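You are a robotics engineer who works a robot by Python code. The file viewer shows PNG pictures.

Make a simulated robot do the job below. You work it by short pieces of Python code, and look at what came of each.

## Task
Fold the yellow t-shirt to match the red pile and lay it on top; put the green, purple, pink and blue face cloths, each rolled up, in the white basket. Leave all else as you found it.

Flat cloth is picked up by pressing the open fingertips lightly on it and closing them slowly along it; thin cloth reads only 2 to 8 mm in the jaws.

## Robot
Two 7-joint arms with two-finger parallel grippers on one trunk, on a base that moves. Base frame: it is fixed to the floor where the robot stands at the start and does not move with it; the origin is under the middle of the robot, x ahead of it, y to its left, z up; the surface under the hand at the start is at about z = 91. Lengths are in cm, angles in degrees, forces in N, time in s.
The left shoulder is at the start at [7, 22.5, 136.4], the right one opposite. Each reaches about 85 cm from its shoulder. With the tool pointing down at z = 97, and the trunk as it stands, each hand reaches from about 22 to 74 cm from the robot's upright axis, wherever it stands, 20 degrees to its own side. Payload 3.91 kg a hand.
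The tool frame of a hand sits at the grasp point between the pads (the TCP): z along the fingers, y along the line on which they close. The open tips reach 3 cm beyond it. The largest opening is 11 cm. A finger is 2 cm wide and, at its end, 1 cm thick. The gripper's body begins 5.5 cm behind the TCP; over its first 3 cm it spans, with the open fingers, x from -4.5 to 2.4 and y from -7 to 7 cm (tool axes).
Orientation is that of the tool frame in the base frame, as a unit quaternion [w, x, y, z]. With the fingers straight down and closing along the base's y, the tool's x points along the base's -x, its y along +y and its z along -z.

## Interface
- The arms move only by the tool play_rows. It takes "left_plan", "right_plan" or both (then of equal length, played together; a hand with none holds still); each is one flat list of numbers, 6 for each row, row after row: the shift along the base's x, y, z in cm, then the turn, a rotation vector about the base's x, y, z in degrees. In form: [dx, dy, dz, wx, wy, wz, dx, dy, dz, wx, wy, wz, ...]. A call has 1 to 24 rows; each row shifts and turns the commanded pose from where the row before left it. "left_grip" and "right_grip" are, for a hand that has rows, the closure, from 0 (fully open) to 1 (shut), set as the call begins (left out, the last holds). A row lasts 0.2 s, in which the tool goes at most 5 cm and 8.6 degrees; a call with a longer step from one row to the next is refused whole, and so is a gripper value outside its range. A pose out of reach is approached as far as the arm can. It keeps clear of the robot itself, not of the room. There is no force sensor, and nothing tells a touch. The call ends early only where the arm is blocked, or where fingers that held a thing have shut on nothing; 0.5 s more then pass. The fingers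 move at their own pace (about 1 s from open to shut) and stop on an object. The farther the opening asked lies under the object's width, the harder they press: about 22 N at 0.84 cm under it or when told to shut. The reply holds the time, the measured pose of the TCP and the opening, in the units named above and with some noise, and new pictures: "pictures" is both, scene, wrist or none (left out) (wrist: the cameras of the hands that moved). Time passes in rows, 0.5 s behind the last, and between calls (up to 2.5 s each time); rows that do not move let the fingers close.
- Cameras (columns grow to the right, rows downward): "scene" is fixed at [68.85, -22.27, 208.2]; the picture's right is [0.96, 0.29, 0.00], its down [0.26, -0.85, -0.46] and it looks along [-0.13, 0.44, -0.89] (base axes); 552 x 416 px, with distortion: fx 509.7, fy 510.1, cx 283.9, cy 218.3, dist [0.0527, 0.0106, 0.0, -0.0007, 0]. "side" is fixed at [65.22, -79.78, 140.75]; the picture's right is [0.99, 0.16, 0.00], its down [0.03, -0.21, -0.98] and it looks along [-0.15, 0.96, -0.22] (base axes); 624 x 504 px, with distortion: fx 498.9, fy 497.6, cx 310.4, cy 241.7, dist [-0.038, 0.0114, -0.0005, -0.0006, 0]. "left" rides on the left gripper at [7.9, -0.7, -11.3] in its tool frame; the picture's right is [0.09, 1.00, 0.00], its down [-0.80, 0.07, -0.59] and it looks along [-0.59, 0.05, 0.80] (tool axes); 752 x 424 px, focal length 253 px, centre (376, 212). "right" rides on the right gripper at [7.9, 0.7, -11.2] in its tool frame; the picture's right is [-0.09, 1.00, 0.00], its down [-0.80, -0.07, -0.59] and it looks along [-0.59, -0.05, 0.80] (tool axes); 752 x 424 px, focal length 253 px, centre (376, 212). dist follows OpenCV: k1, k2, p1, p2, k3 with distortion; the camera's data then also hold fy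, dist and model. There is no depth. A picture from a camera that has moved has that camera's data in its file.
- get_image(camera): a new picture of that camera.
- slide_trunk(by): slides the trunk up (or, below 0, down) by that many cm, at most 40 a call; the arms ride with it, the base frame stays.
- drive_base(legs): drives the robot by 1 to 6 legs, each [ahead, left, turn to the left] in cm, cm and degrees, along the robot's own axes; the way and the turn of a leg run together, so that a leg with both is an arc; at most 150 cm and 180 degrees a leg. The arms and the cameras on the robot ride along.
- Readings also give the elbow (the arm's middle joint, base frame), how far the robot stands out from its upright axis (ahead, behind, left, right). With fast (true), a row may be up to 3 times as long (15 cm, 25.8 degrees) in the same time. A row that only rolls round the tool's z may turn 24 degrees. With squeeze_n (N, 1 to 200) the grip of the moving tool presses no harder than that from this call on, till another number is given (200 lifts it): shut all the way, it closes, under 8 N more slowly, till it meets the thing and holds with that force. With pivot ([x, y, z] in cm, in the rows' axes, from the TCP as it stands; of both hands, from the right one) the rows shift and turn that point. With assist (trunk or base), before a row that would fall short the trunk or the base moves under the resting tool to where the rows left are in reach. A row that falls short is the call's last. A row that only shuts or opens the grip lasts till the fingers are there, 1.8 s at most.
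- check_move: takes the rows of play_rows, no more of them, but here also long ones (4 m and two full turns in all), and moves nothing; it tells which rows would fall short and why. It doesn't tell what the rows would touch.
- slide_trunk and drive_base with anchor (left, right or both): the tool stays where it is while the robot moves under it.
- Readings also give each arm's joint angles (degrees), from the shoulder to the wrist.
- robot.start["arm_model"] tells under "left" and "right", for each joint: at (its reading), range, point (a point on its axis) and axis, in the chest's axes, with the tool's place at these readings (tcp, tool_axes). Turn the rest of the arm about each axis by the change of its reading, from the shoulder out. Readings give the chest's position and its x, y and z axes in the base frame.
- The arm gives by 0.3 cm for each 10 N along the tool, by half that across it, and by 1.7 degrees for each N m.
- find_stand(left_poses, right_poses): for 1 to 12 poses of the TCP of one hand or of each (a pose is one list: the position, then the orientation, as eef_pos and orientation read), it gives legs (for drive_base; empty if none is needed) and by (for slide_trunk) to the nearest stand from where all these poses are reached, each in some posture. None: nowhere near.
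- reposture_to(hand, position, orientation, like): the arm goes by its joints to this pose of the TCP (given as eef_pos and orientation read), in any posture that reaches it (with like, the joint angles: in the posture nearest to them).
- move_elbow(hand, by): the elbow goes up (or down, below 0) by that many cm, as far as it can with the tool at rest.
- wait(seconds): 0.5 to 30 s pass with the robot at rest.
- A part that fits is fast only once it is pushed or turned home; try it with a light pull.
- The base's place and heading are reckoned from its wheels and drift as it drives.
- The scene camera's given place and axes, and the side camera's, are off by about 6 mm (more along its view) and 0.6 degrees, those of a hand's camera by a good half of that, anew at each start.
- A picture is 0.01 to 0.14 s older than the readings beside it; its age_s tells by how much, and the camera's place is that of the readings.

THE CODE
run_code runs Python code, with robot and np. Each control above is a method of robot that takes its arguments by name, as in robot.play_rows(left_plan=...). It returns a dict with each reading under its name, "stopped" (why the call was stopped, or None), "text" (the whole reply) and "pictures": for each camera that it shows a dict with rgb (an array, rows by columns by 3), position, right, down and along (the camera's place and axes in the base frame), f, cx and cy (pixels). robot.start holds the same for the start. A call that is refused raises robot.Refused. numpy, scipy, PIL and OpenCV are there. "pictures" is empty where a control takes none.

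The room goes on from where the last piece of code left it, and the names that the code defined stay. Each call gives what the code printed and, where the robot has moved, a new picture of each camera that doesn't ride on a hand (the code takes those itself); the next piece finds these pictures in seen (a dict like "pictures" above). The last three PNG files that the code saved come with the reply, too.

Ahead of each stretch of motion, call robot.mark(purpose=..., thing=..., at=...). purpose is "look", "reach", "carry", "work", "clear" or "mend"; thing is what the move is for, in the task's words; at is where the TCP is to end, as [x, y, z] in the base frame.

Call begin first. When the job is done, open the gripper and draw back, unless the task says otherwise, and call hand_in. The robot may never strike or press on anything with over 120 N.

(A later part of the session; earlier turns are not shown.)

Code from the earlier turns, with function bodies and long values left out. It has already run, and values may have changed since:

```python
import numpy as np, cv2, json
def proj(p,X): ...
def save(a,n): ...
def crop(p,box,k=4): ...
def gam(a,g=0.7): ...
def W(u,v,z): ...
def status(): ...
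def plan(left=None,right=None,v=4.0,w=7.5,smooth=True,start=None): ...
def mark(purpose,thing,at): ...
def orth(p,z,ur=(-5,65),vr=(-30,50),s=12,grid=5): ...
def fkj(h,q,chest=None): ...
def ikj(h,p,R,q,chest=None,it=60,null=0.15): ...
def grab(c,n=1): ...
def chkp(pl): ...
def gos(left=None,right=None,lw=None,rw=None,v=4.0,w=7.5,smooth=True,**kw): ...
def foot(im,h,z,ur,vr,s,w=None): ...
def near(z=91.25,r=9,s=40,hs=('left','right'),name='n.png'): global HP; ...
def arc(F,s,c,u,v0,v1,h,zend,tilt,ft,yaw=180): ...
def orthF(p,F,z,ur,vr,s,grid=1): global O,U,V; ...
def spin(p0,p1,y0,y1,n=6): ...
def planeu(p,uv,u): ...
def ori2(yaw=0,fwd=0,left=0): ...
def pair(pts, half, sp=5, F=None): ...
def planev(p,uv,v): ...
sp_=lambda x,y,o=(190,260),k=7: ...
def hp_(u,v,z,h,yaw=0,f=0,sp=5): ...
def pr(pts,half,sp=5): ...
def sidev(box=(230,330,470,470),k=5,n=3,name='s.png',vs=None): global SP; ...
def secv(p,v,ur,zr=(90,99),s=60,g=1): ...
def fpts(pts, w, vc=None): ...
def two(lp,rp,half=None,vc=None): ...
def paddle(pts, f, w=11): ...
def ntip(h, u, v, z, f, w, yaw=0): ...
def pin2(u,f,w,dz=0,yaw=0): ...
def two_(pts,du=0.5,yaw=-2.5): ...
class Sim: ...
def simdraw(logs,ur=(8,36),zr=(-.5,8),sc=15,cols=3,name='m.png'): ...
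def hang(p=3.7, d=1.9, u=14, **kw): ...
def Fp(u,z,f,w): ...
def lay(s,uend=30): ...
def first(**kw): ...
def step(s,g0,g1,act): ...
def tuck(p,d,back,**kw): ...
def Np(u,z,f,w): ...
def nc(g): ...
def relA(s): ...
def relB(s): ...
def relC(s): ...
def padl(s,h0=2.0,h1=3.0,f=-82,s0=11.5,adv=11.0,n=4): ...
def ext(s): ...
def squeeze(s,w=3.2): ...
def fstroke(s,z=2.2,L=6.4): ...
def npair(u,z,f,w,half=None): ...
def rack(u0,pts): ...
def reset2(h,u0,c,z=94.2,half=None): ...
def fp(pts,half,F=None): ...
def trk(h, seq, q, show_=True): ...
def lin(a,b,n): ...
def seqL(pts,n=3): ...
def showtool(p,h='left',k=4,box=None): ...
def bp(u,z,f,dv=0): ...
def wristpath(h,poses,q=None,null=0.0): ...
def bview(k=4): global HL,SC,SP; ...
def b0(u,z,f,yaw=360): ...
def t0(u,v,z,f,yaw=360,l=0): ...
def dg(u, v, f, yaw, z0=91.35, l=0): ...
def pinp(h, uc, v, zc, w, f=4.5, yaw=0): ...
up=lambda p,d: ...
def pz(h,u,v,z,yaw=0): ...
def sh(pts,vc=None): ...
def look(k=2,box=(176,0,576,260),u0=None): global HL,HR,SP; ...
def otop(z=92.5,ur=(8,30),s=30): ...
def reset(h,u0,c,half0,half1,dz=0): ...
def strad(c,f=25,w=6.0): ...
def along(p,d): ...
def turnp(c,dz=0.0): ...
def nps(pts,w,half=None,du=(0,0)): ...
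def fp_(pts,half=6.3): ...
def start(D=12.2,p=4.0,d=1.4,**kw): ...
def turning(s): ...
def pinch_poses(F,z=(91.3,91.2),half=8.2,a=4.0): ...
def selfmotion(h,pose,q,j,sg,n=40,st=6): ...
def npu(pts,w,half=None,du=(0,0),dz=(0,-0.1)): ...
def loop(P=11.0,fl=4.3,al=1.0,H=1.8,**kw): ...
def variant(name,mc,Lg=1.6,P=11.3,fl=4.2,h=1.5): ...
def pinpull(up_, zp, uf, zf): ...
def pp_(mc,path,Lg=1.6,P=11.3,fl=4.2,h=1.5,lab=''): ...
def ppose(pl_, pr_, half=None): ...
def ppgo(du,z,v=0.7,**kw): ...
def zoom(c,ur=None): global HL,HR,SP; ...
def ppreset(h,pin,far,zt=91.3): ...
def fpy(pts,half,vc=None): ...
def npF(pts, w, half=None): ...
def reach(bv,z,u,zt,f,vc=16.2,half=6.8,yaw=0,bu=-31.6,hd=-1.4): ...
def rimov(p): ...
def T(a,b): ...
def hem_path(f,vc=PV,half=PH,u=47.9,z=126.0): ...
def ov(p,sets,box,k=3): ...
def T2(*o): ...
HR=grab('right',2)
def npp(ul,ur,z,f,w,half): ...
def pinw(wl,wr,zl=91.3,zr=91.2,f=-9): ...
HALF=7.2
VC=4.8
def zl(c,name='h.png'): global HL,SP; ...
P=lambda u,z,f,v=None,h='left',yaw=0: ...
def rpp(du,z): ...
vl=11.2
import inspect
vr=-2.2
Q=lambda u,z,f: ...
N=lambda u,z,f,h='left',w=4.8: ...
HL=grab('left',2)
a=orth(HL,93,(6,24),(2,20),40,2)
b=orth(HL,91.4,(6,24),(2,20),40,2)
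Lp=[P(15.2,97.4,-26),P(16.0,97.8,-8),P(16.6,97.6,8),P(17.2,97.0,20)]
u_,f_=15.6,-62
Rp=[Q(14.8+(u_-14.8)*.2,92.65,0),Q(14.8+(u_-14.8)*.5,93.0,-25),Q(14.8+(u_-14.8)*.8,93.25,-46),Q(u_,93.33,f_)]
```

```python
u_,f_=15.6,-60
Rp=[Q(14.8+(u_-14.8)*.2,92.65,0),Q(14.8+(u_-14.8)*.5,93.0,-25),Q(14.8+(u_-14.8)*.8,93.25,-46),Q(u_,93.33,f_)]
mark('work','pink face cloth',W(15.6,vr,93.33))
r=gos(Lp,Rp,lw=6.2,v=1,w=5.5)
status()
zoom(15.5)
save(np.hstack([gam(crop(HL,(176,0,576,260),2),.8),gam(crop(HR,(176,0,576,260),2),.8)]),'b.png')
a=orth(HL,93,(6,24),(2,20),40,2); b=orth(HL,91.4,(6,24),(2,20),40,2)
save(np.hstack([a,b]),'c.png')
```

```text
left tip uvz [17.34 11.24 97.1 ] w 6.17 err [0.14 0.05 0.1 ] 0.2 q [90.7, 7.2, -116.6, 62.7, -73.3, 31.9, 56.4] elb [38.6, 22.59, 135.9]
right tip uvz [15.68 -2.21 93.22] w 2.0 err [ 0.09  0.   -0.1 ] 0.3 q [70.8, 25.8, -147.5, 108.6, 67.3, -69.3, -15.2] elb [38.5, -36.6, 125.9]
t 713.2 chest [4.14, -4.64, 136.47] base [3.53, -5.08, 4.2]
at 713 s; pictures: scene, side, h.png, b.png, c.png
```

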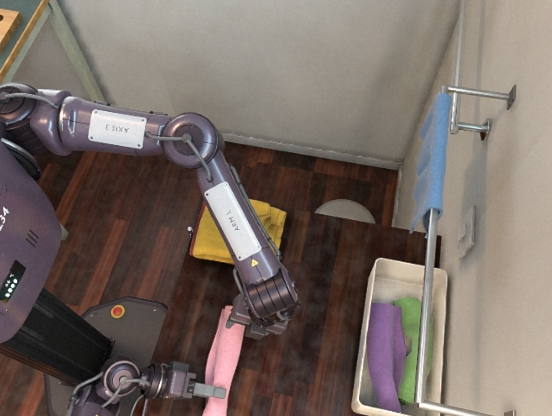

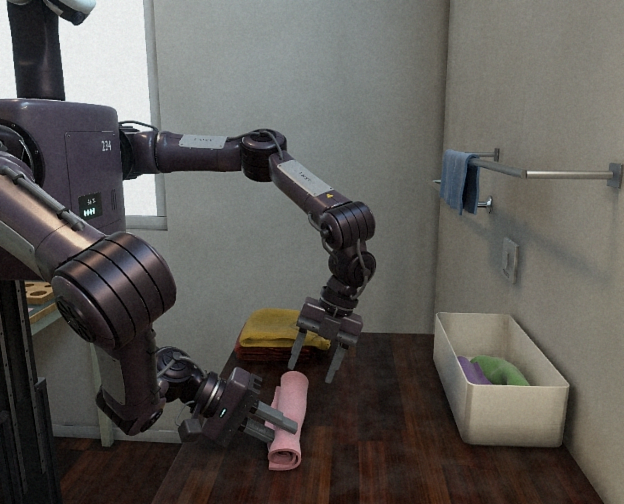

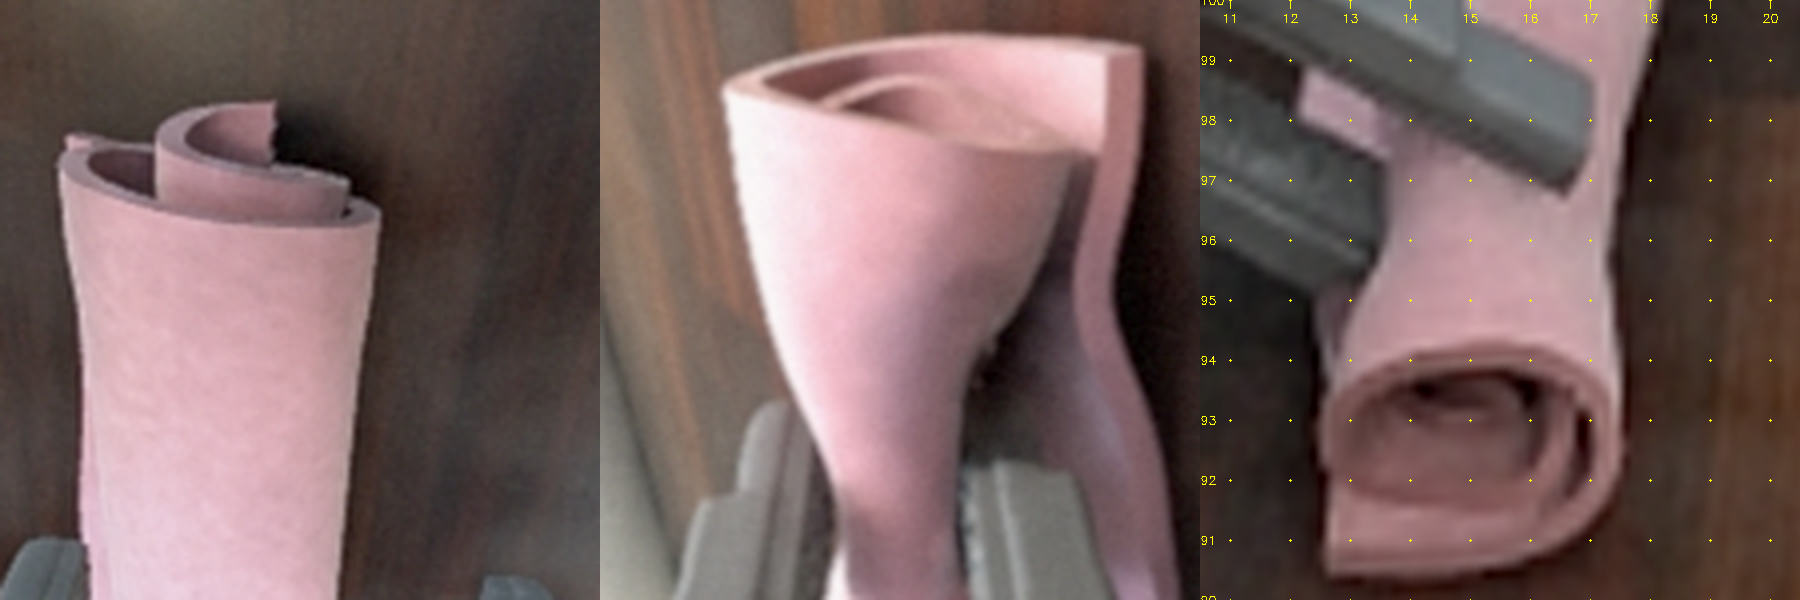

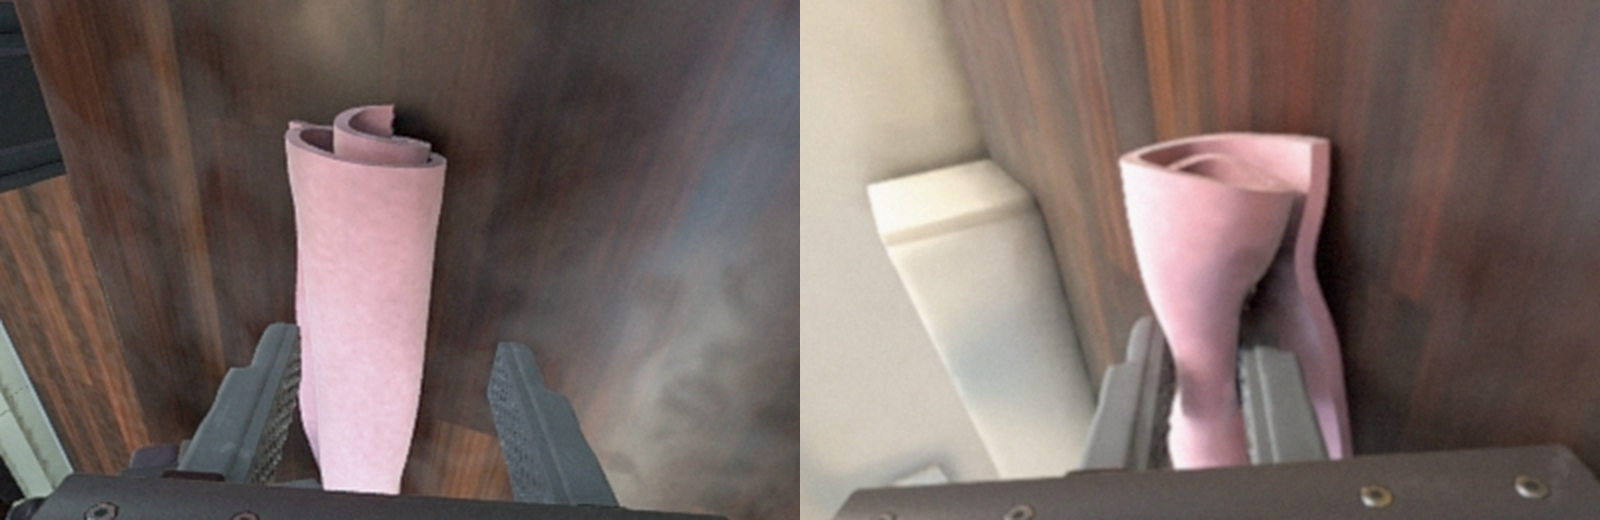

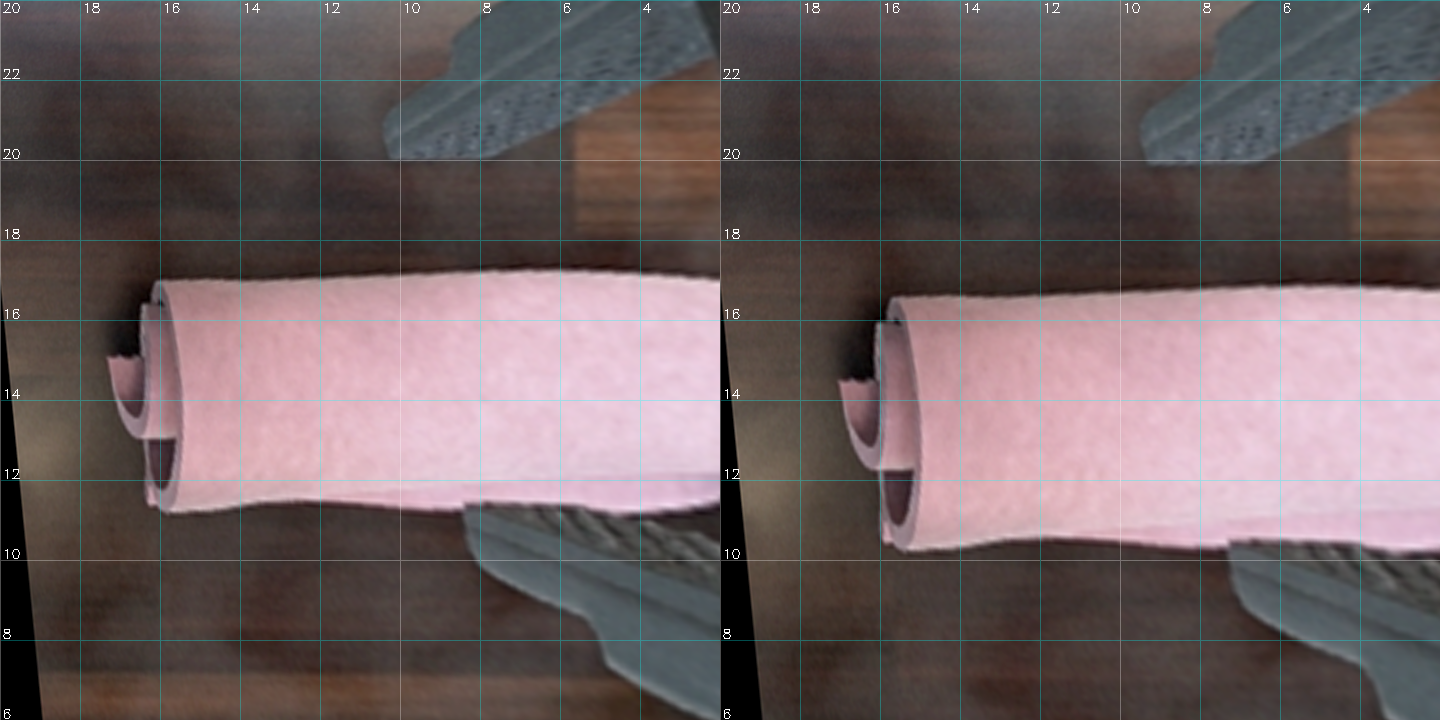

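```python
c=14.3
s0=strad(c,25,6.6); print(s0)
mark('work','pink face cloth',W(c-.3,vl,92.15))
r=gos([P(*along(s0,2.2)),P(*s0)],None,lw=6.6,v=1.5,w=6)
r=gos([P(c-.3,92.15,24)],None,lw=2.0,v=.25)
status()
zoom(15)
save(np.hstack([gam(crop(HL,(176,0,576,260),2),.8),gam(crop(HR,(176,0,576,260),2),.8)]),'b.png')
```

```text
(np.float64(14.308047782602122), np.float64(93.017258525485), 25)
left tip uvz [14.13 11.27 92.32] w 2.09 err [0.13 0.08 0.17] 0.2 q [84.5, 6.3, -117.7, 61.0, -71.6, 31.2, 56.1] elb [38.4, 22.1, 132.7]
right tip uvz [15.66 -2.2  93.23] w 2.0 err [ 0.07  0.   -0.09] 0.3 q [70.8, 25.8, -147.5, 108.6, 67.2, -69.3, -15.2] elb [38.5, -36.6, 125.9]
t 715.8 chest [4.11, -4.65, 136.47] base [3.53, -5.08, 4.3]
at 716 s; pictures: scene, side, h.png, b.png
```

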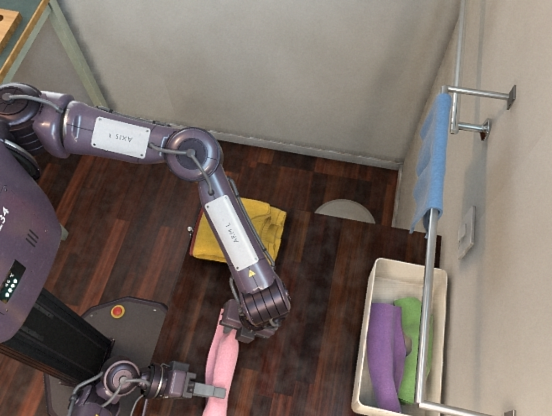

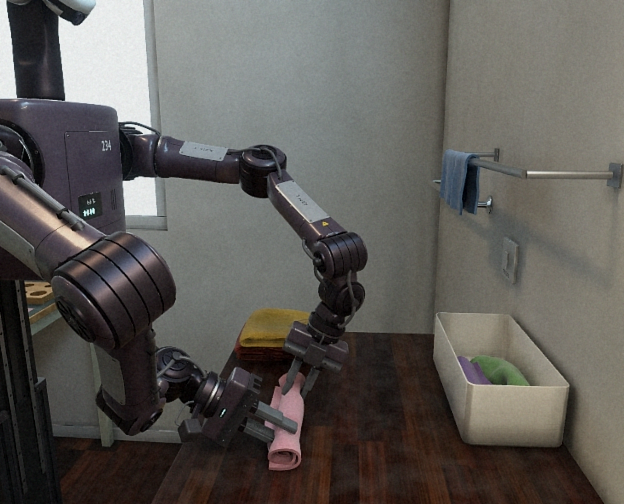

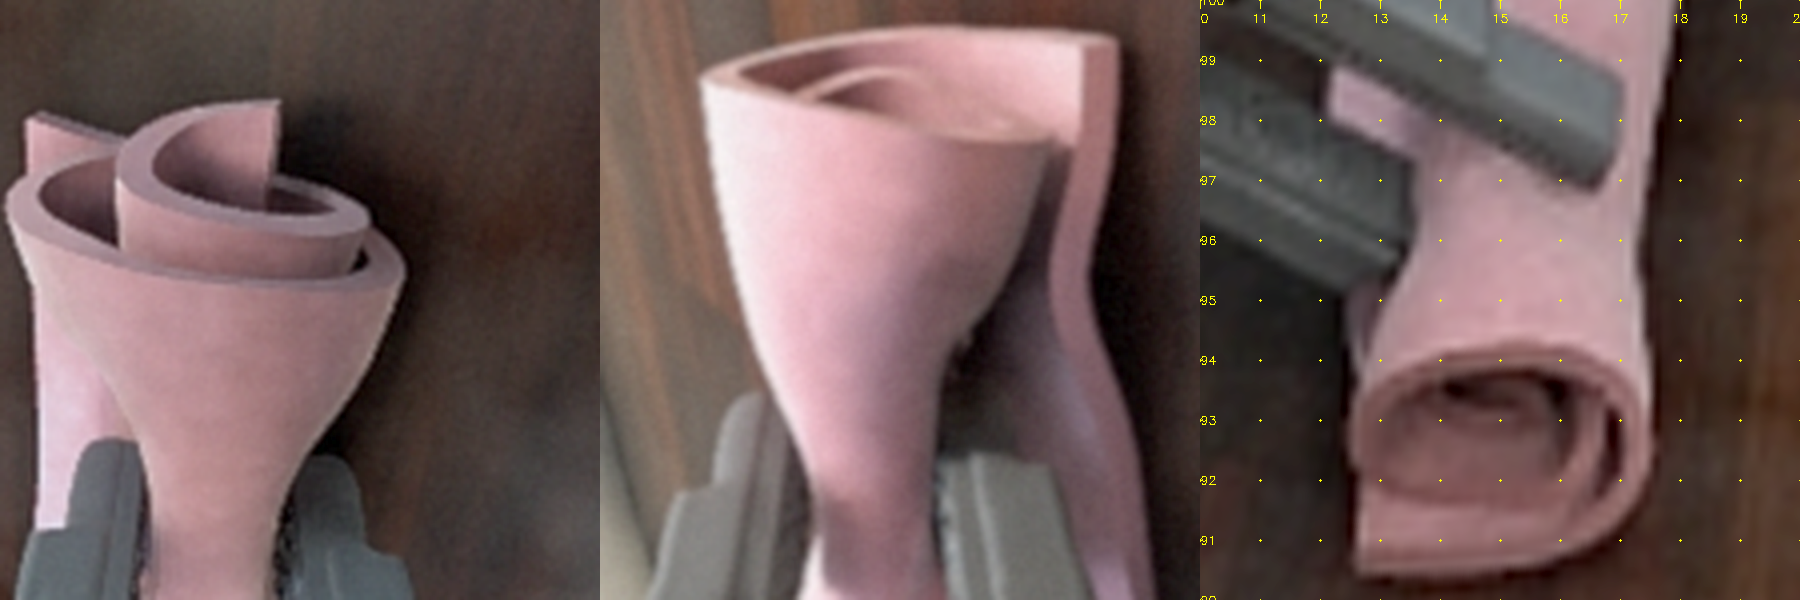

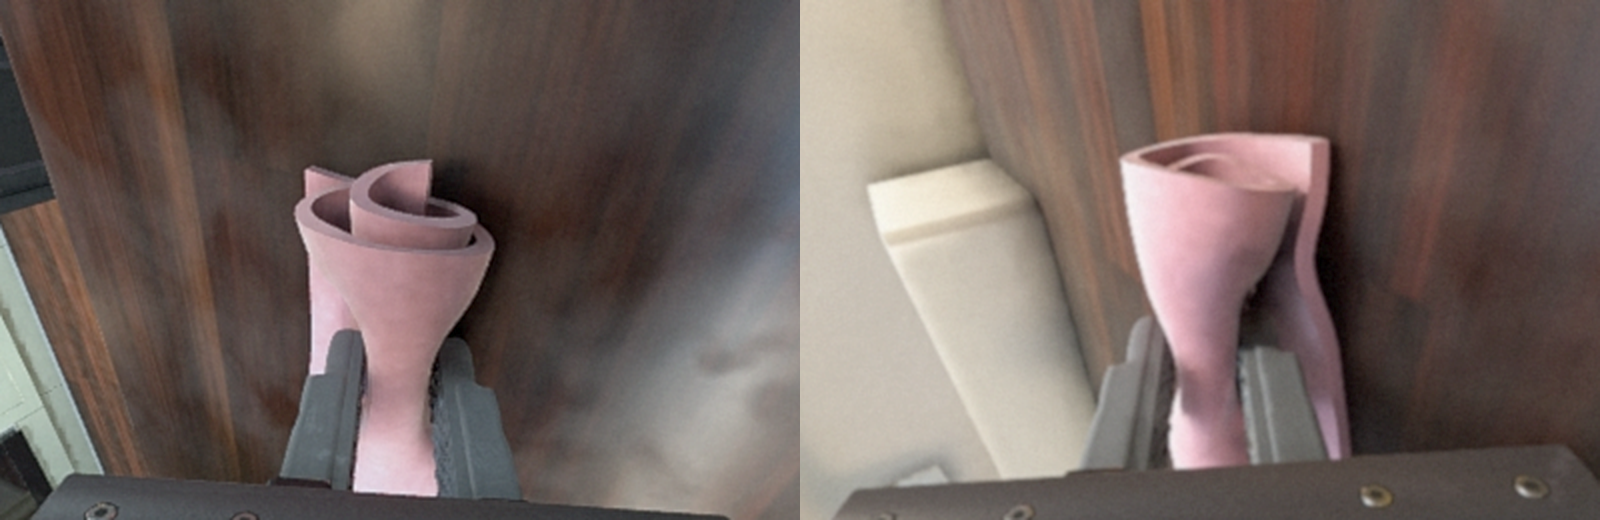

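```python
mark('clear','pink face cloth',W(14,vr,96.2))
k=14.7
r=gos(None,[N(k,91.95,-60,'right'),N(k-.4,92.1,-58,'right'),N(k-2.1,92.55,-54,'right'),N(k-3.2,93.9,-44,'right')],rw=4.8,v=1,w=6)
status()
mark('work','pink face cloth',W(14.6,vl,93.25))
Lp=[P(14.1,92.65,0),P(14.3,93.0,-25),P(14.6,93.25,-50)]
Rp=[Q(14.4,96.9,-43),Q(14.7,97.6,-41),Q(15,98.3,-39)]
r=gos(Lp,Rp,v=1,w=6.5)
status()
zoom(15)
save(np.hstack([gam(crop(HL,(176,0,576,260),2),.8),gam(crop(HR,(176,0,576,260),2),.8)]),'b.png')
```

```text
left tip uvz [14.15 11.28 92.32] w 2.09 err [0.15 0.09 0.17] 0.2 q [84.5, 6.2, -117.8, 60.8, -71.6, 31.3, 56.0] elb [38.4, 22.1, 132.7]
right tip uvz [13.99 -2.31 96.23] w 4.79 err [ 0.05 -0.09 -0.02] 0.4 q [47.1, 51.4, -95.2, 123.8, 3.7, -67.5, -0.7] elb [28.6, -47.6, 122.6]
t 717.7 chest [4.08, -4.68, 136.49] base [3.53, -5.08, 4.3]
left tip uvz [14.65 11.26 93.28] w 2.03 err [0.06 0.07 0.04] 0.3 q [84.9, 16.0, -132.8, 112.4, -37.1, -69.6, 79.3] elb [37.2, 27.4, 132.5]
right tip uvz [14.92 -2.23 98.19] w 4.79 err [-0.08 -0.03 -0.11] 0.2 q [28.9, 46.9, -61.2, 123.6, -35.5, -68.4, 14.5] elb [25.1, -46.3, 117.8]
t 721.2 chest [4.0, -4.67, 136.44] base [3.53, -5.08, 4.3]
at 721 s; pictures: scene, side, h.png, b.png
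```

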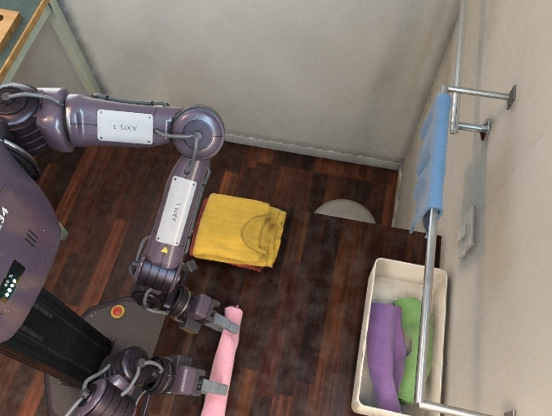

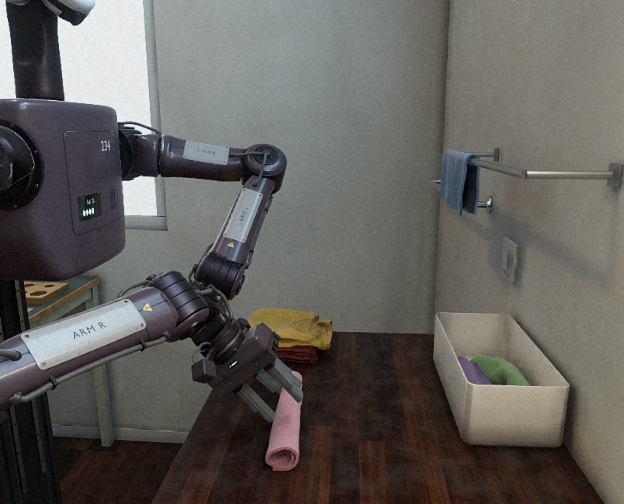

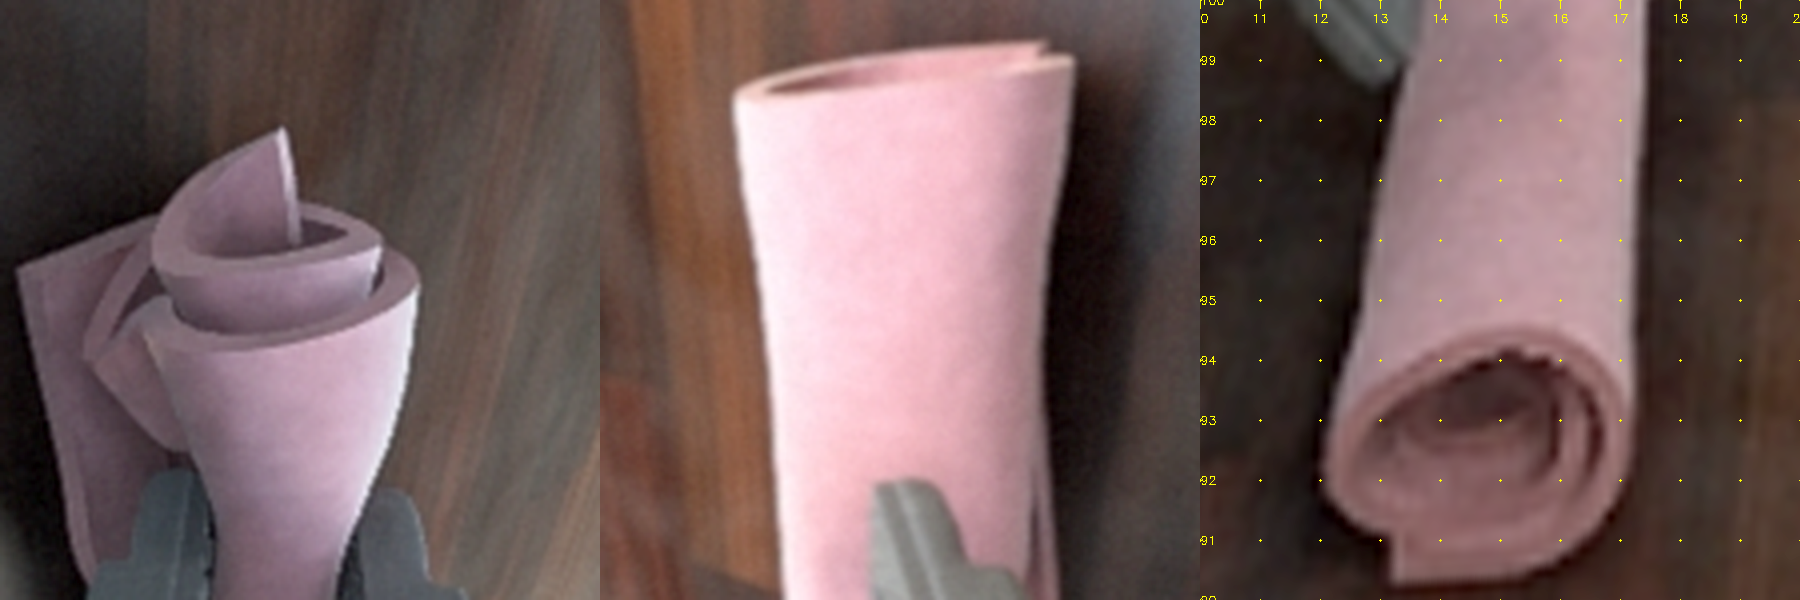

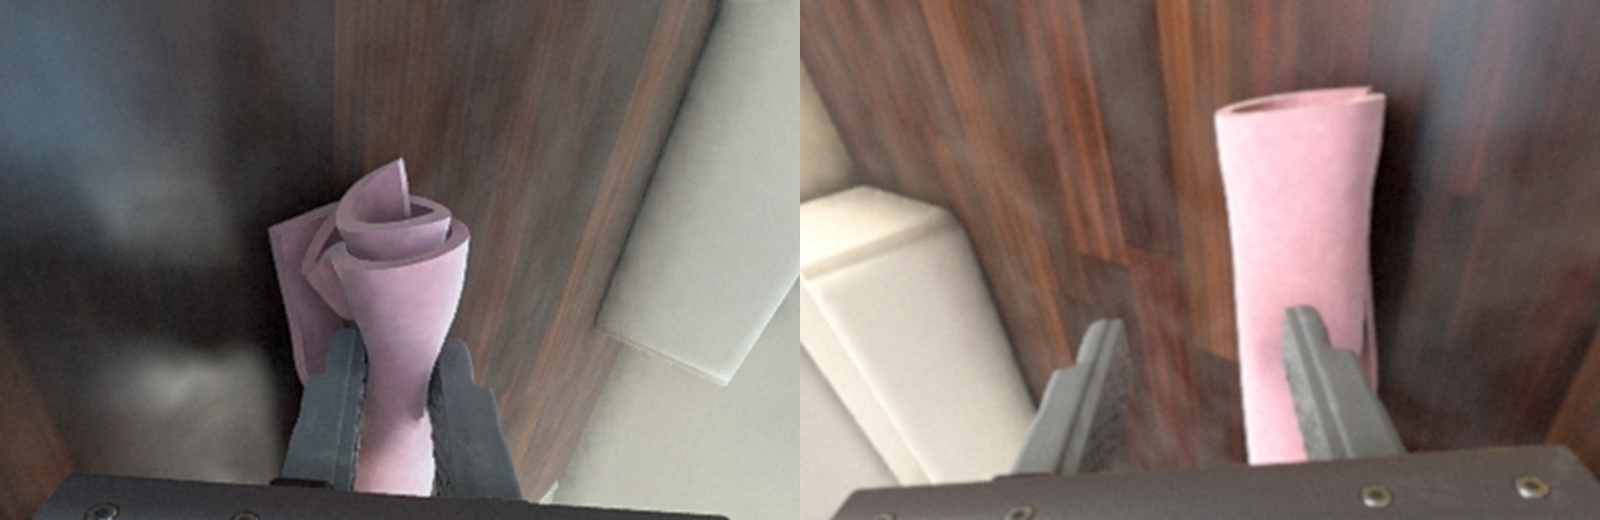

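```python
mark('clear','pink face cloth',W(14,vl,96.2))
r=gos([P(14.8,93.35,-62)],None,v=1,w=6)
k=13.9
r=gos([N(k,92.0,-62),N(k-.3,92.1,-60),N(k-1.9,92.55,-55),N(k-2.9,93.9,-44)],None,lw=4.8,v=1,w=6)
status()
zoom(15)
save(np.hstack([gam(crop(HL,(176,0,576,260),2),.8),gam(crop(HR,(176,0,576,260),2),.8)]),'b.png')
a=orth(HL,93,(6,24),(2,20),40,2); b=orth(HL,91.4,(6,24),(2,20),40,2)
save(np.hstack([a,b]),'c.png')
```

```text
left tip uvz [13.51 11.24 96.19] w 4.84 err [ 0.06  0.04 -0.06] 0.2 q [78.5, 26.6, -115.8, 117.8, -51.9, -66.5, 75.6] elb [34.7, 32.2, 130.0]
right tip uvz [14.91 -2.22 98.18] w 4.79 err [-0.09 -0.02 -0.12] 0.4 q [28.6, 46.8, -60.8, 123.7, -36.0, -68.5, 14.7] elb [25.1, -46.3, 117.7]
t 724.5 chest [4.01, -4.66, 136.36] base [3.53, -5.08, 4.3]
at 725 s; pictures: scene, side, h.png, b.png, c.png
```

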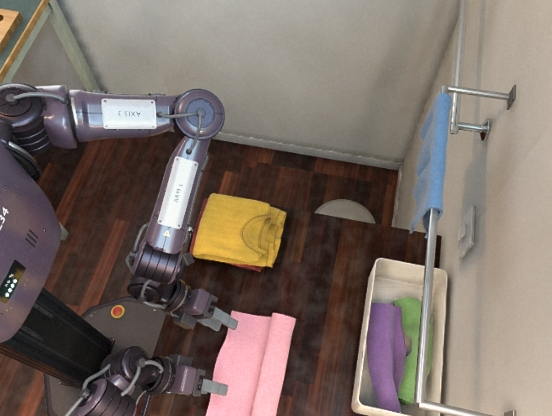

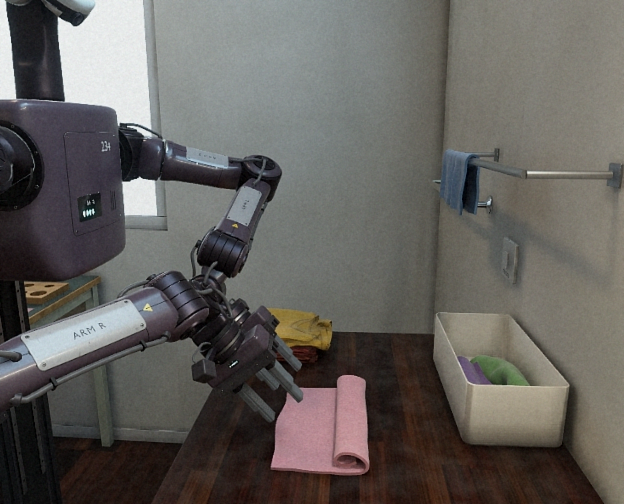

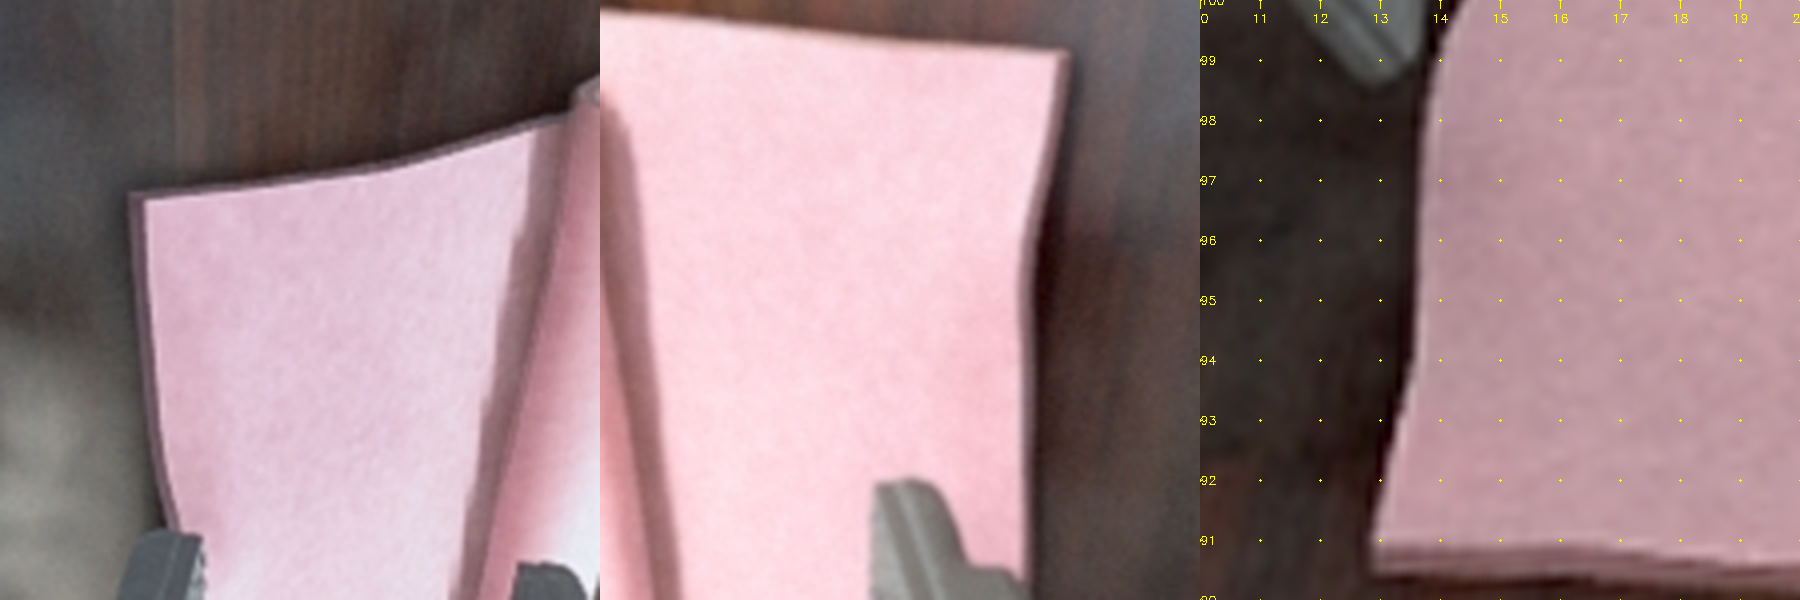

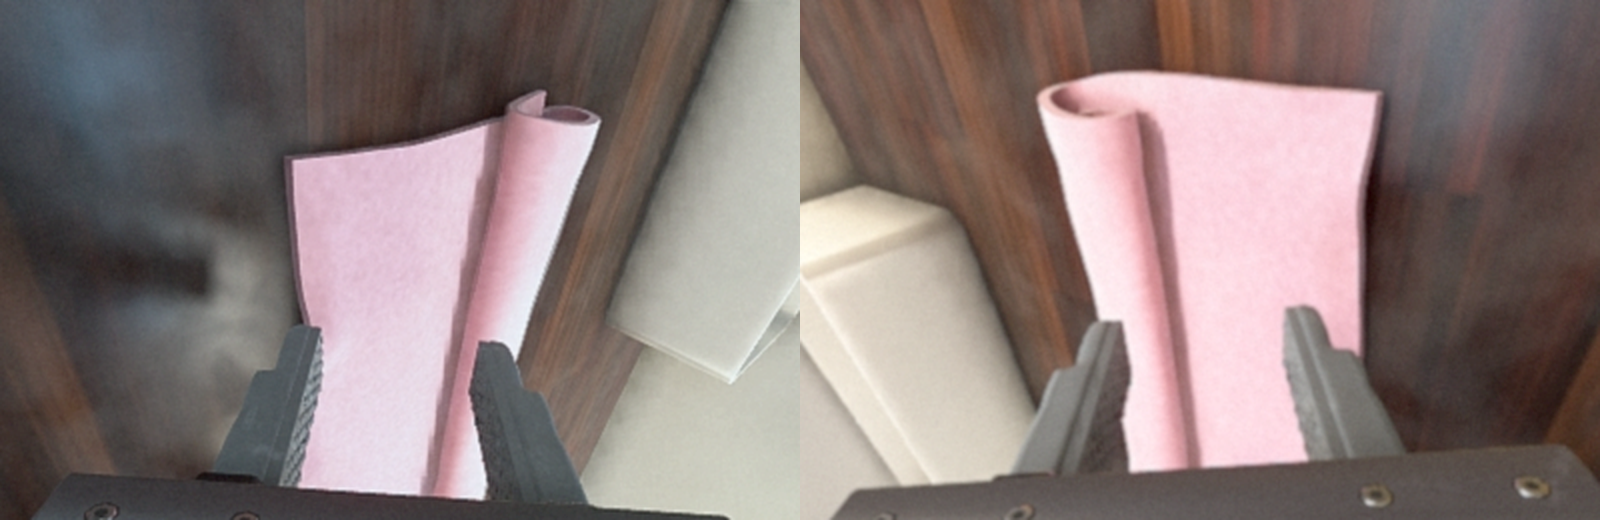

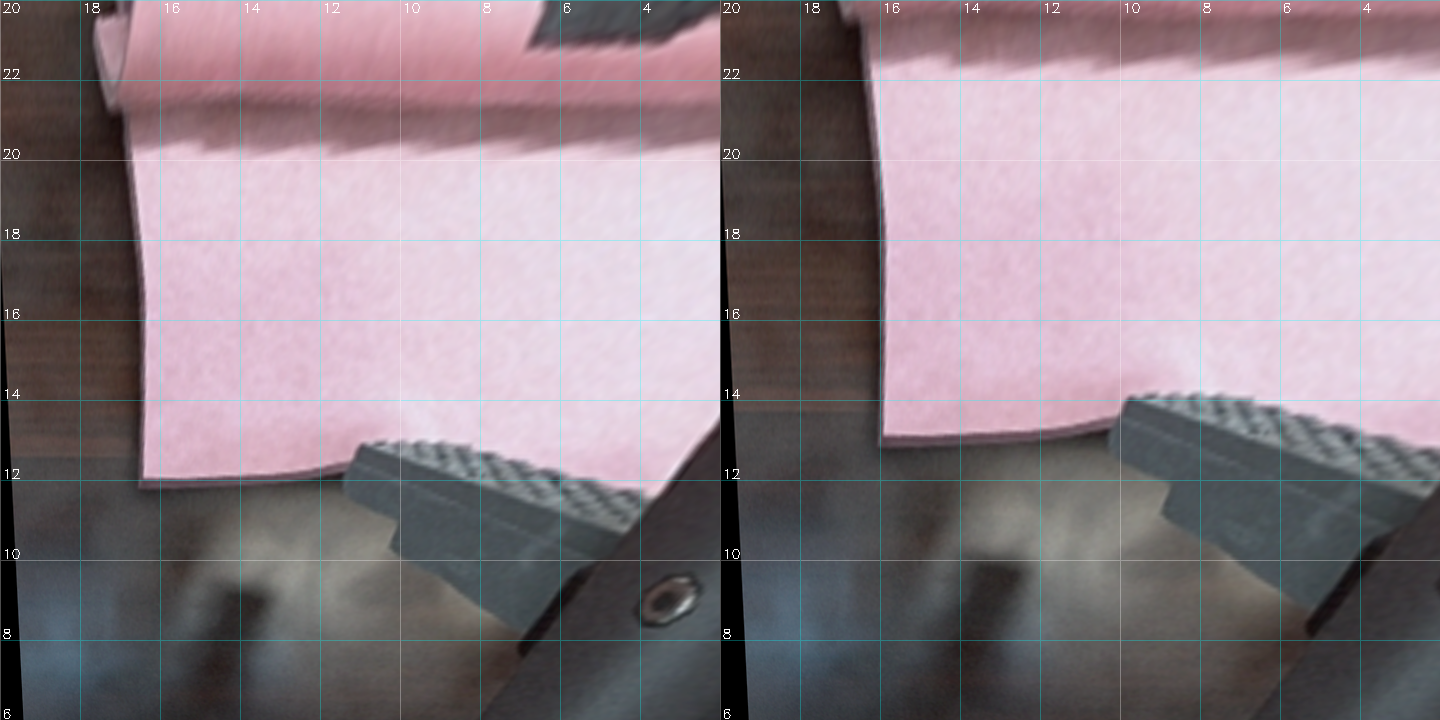

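```python
HL=grab('left',3); HR=grab('right',3); SP=grab('side',4); SC=grab('scene',2)
a=secv(SP,-7.3,(19,30),(89,97),70)
x,y=np.array(proj(HL,np.array([W(24.5,16.8,92.6)])))[0].astype(int)
b=gam(crop(HL,(x-45,y-25,x+45,y+45),8),.75)
save(np.hstack([a[:560],b[:560]]),'h.png')
save(np.hstack([orth(HL,92.7,(10,32),(3,19),34,2),orth(HR,92.7,(10,32),(-10,6),34,2),orth(SC,92.7,(10,32),(-4,19),34,2)]),'c.png')
```

```text
at 725 s; pictures: h.png, c.png
```

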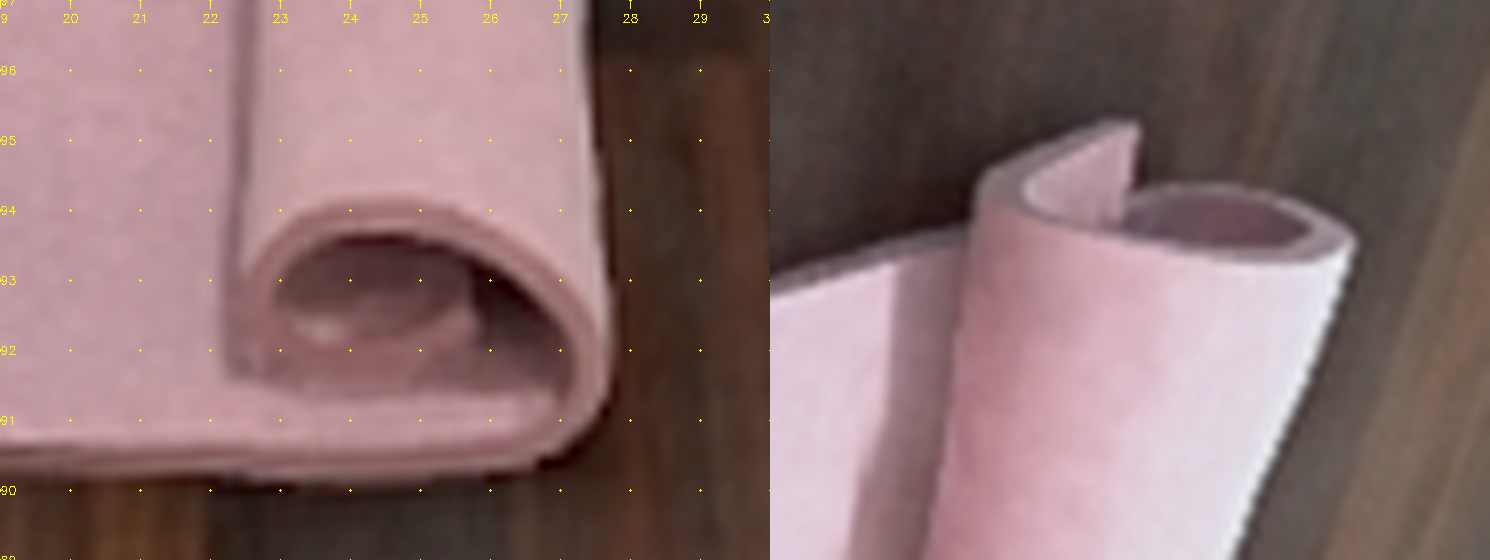

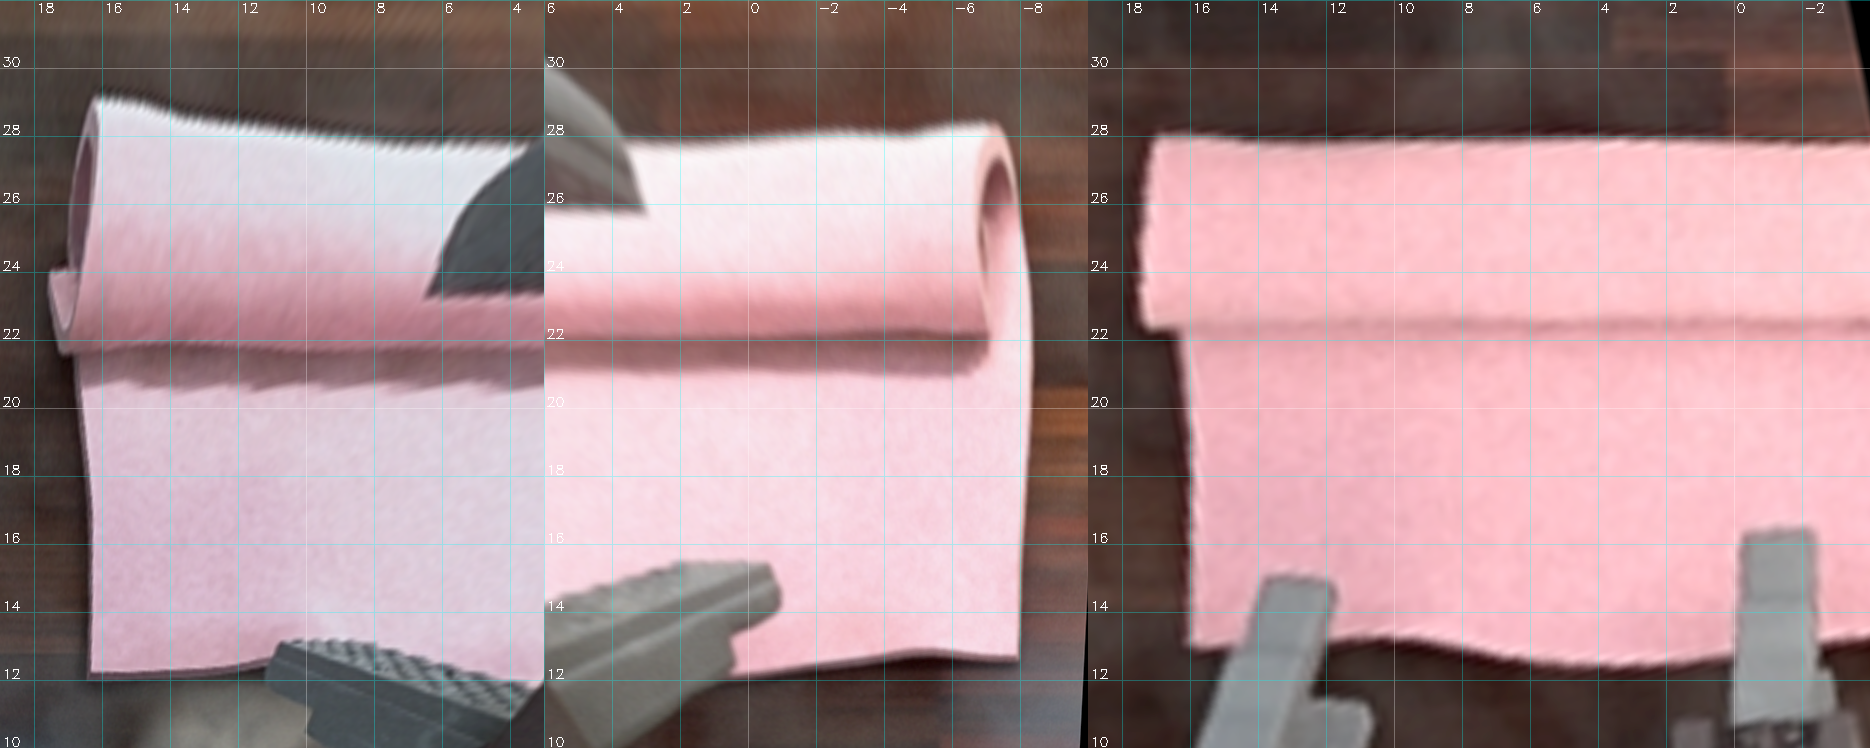

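```python
bL,bR=27.8,27.75; pL,pR=bL-11.25,bR-11.25
for du,z in[(0.65,91.7),(-1.5,92.1),(-3.3,92.9),(-5,93.3),(-6.6,93.6)]:
    print(du,z,np.round(pinpull(pL,91.3,bL+du,z),2))
a,b,wl,wr=ppose((pL,bL+.65,91.7),(pR,bR+.65,91.7))
Lp=[hp_(17.5,VC+HALF-.4,98.3,'left',0,-28),hp_(22,VC+HALF,98,'left',0,-9),up(a,3.5),a]
Rp=[hp_(18,VC-HALF,99,'right',0,-26),hp_(22,VC-HALF,98,'right',0,-9),up(b,3.5),b]
pl=plan(Lp,Rp,2.5,6); print(len(pl['left']),chkp(pl),wl,wr)
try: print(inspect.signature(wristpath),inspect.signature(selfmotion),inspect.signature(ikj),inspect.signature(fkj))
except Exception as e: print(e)
```

```text
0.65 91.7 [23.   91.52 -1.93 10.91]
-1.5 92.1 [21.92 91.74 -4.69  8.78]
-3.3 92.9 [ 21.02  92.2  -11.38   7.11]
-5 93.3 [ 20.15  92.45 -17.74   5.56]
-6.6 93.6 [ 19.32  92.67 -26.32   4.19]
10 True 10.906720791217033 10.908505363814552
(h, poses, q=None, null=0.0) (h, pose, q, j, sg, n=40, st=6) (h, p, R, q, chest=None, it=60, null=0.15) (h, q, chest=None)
at 725 s; pictures: scene, side
```

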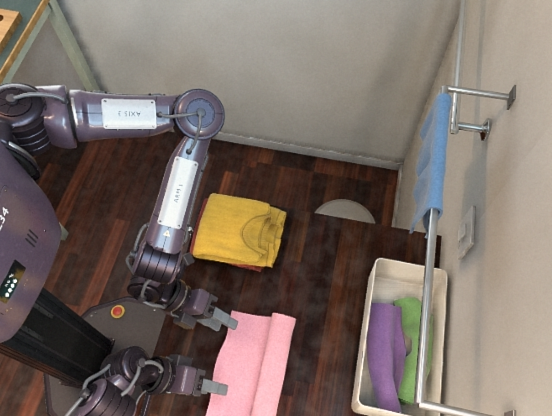

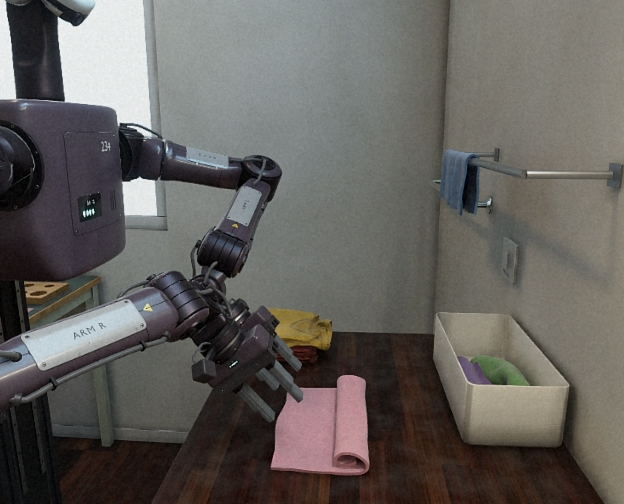

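```python
mark('mend','pink face cloth',W(23,VC,91.5))
r=gos(Lp[:3],Rp[:3],lw=wl,rw=wr,v=2.5,w=6)
status()
HL=grab('left',2); HR=grab('right',2)
save(np.hstack([orth(HL,92.4,(10,32),(3,19),34,2),orth(HR,92.4,(10,32),(-10,6),34,2)]),'c.png')
```

```text
left tip uvz [23.03 12.11 95.03] w 10.89 err [0.03 0.12 0.02] 0.2 q [81.7, 17.6, -100.1, 72.5, -70.3, -2.5, 55.0] elb [37.0, 27.7, 131.8]
right tip uvz [22.81 -2.29 94.87] w 10.93 err [-0.15  0.12 -0.07] 0.4 q [68.4, 24.2, -78.3, 73.4, -81.2, -18.0, 44.5] elb [39.3, -35.0, 126.4]
t 727.5 chest [4.21, -4.58, 136.37] base [3.53, -5.08, 4.3]
at 728 s; pictures: scene, side, c.png
```

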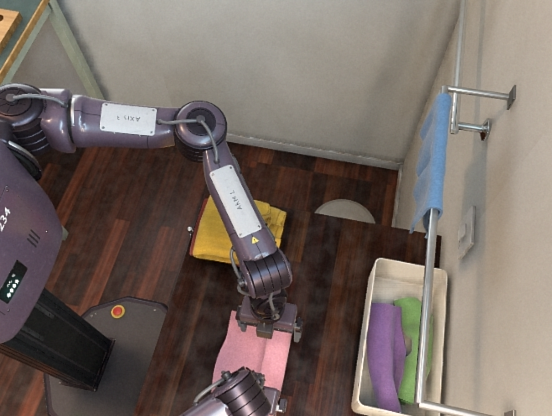

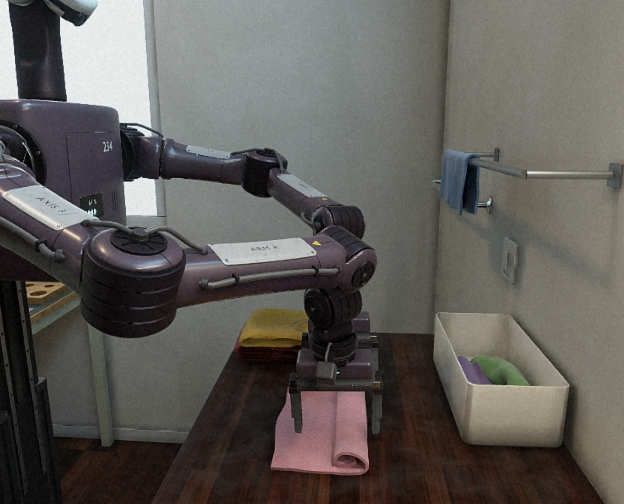

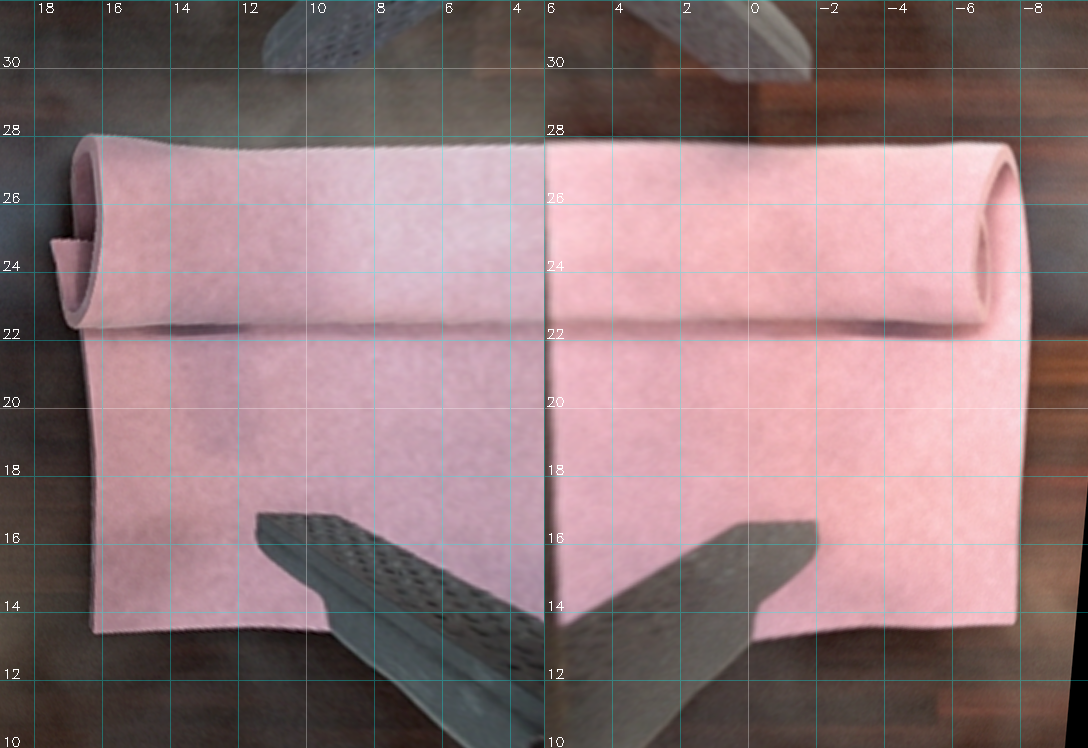

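```python
mark('mend','pink face cloth',W(21,VC,92.2))
r=gos([a],[b],v=1.5)
ppgo(-1.5,92.1)
status()
def ends(c,cl=None):
    global HL,HR,SP
    cl=c if cl is None else cl
    HL=grab('left',3); HR=grab('right',3); SP=grab('side',4)
    a=secv(SP,-7.3,(c-4,c+4),(89,97),70)
    out=[a[:560]]
    for p,v,cc in((HL,16.8,cl),(HR,-7.3,c)):
        x,y=np.array(proj(p,np.array([W(cc,v,92.6)])))[0].astype(int)
        out.append(gam(crop(p,(x-70,y-35,x+70,y+105),4),.75)[:560])
    save(np.hstack(out),'h.png')
ends(24)
```

```text
left tip uvz [22.01 12.05 91.85] w 8.77 err [0.1  0.07 0.11] 0.3 q [78.2, 18.9, -101.7, 75.2, -65.2, -7.9, 55.3] elb [36.4, 28.3, 130.2]
right tip uvz [21.9  -2.28 91.76] w 8.77 err [0.05 0.13 0.09] 0.7 q [66.9, 26.2, -83.6, 76.3, -73.6, -18.9, 44.4] elb [38.7, -36.0, 125.8]
t 729.9 chest [4.13, -4.59, 136.53] base [3.53, -5.08, 4.3]
at 730 s; pictures: scene, side, h.png
```

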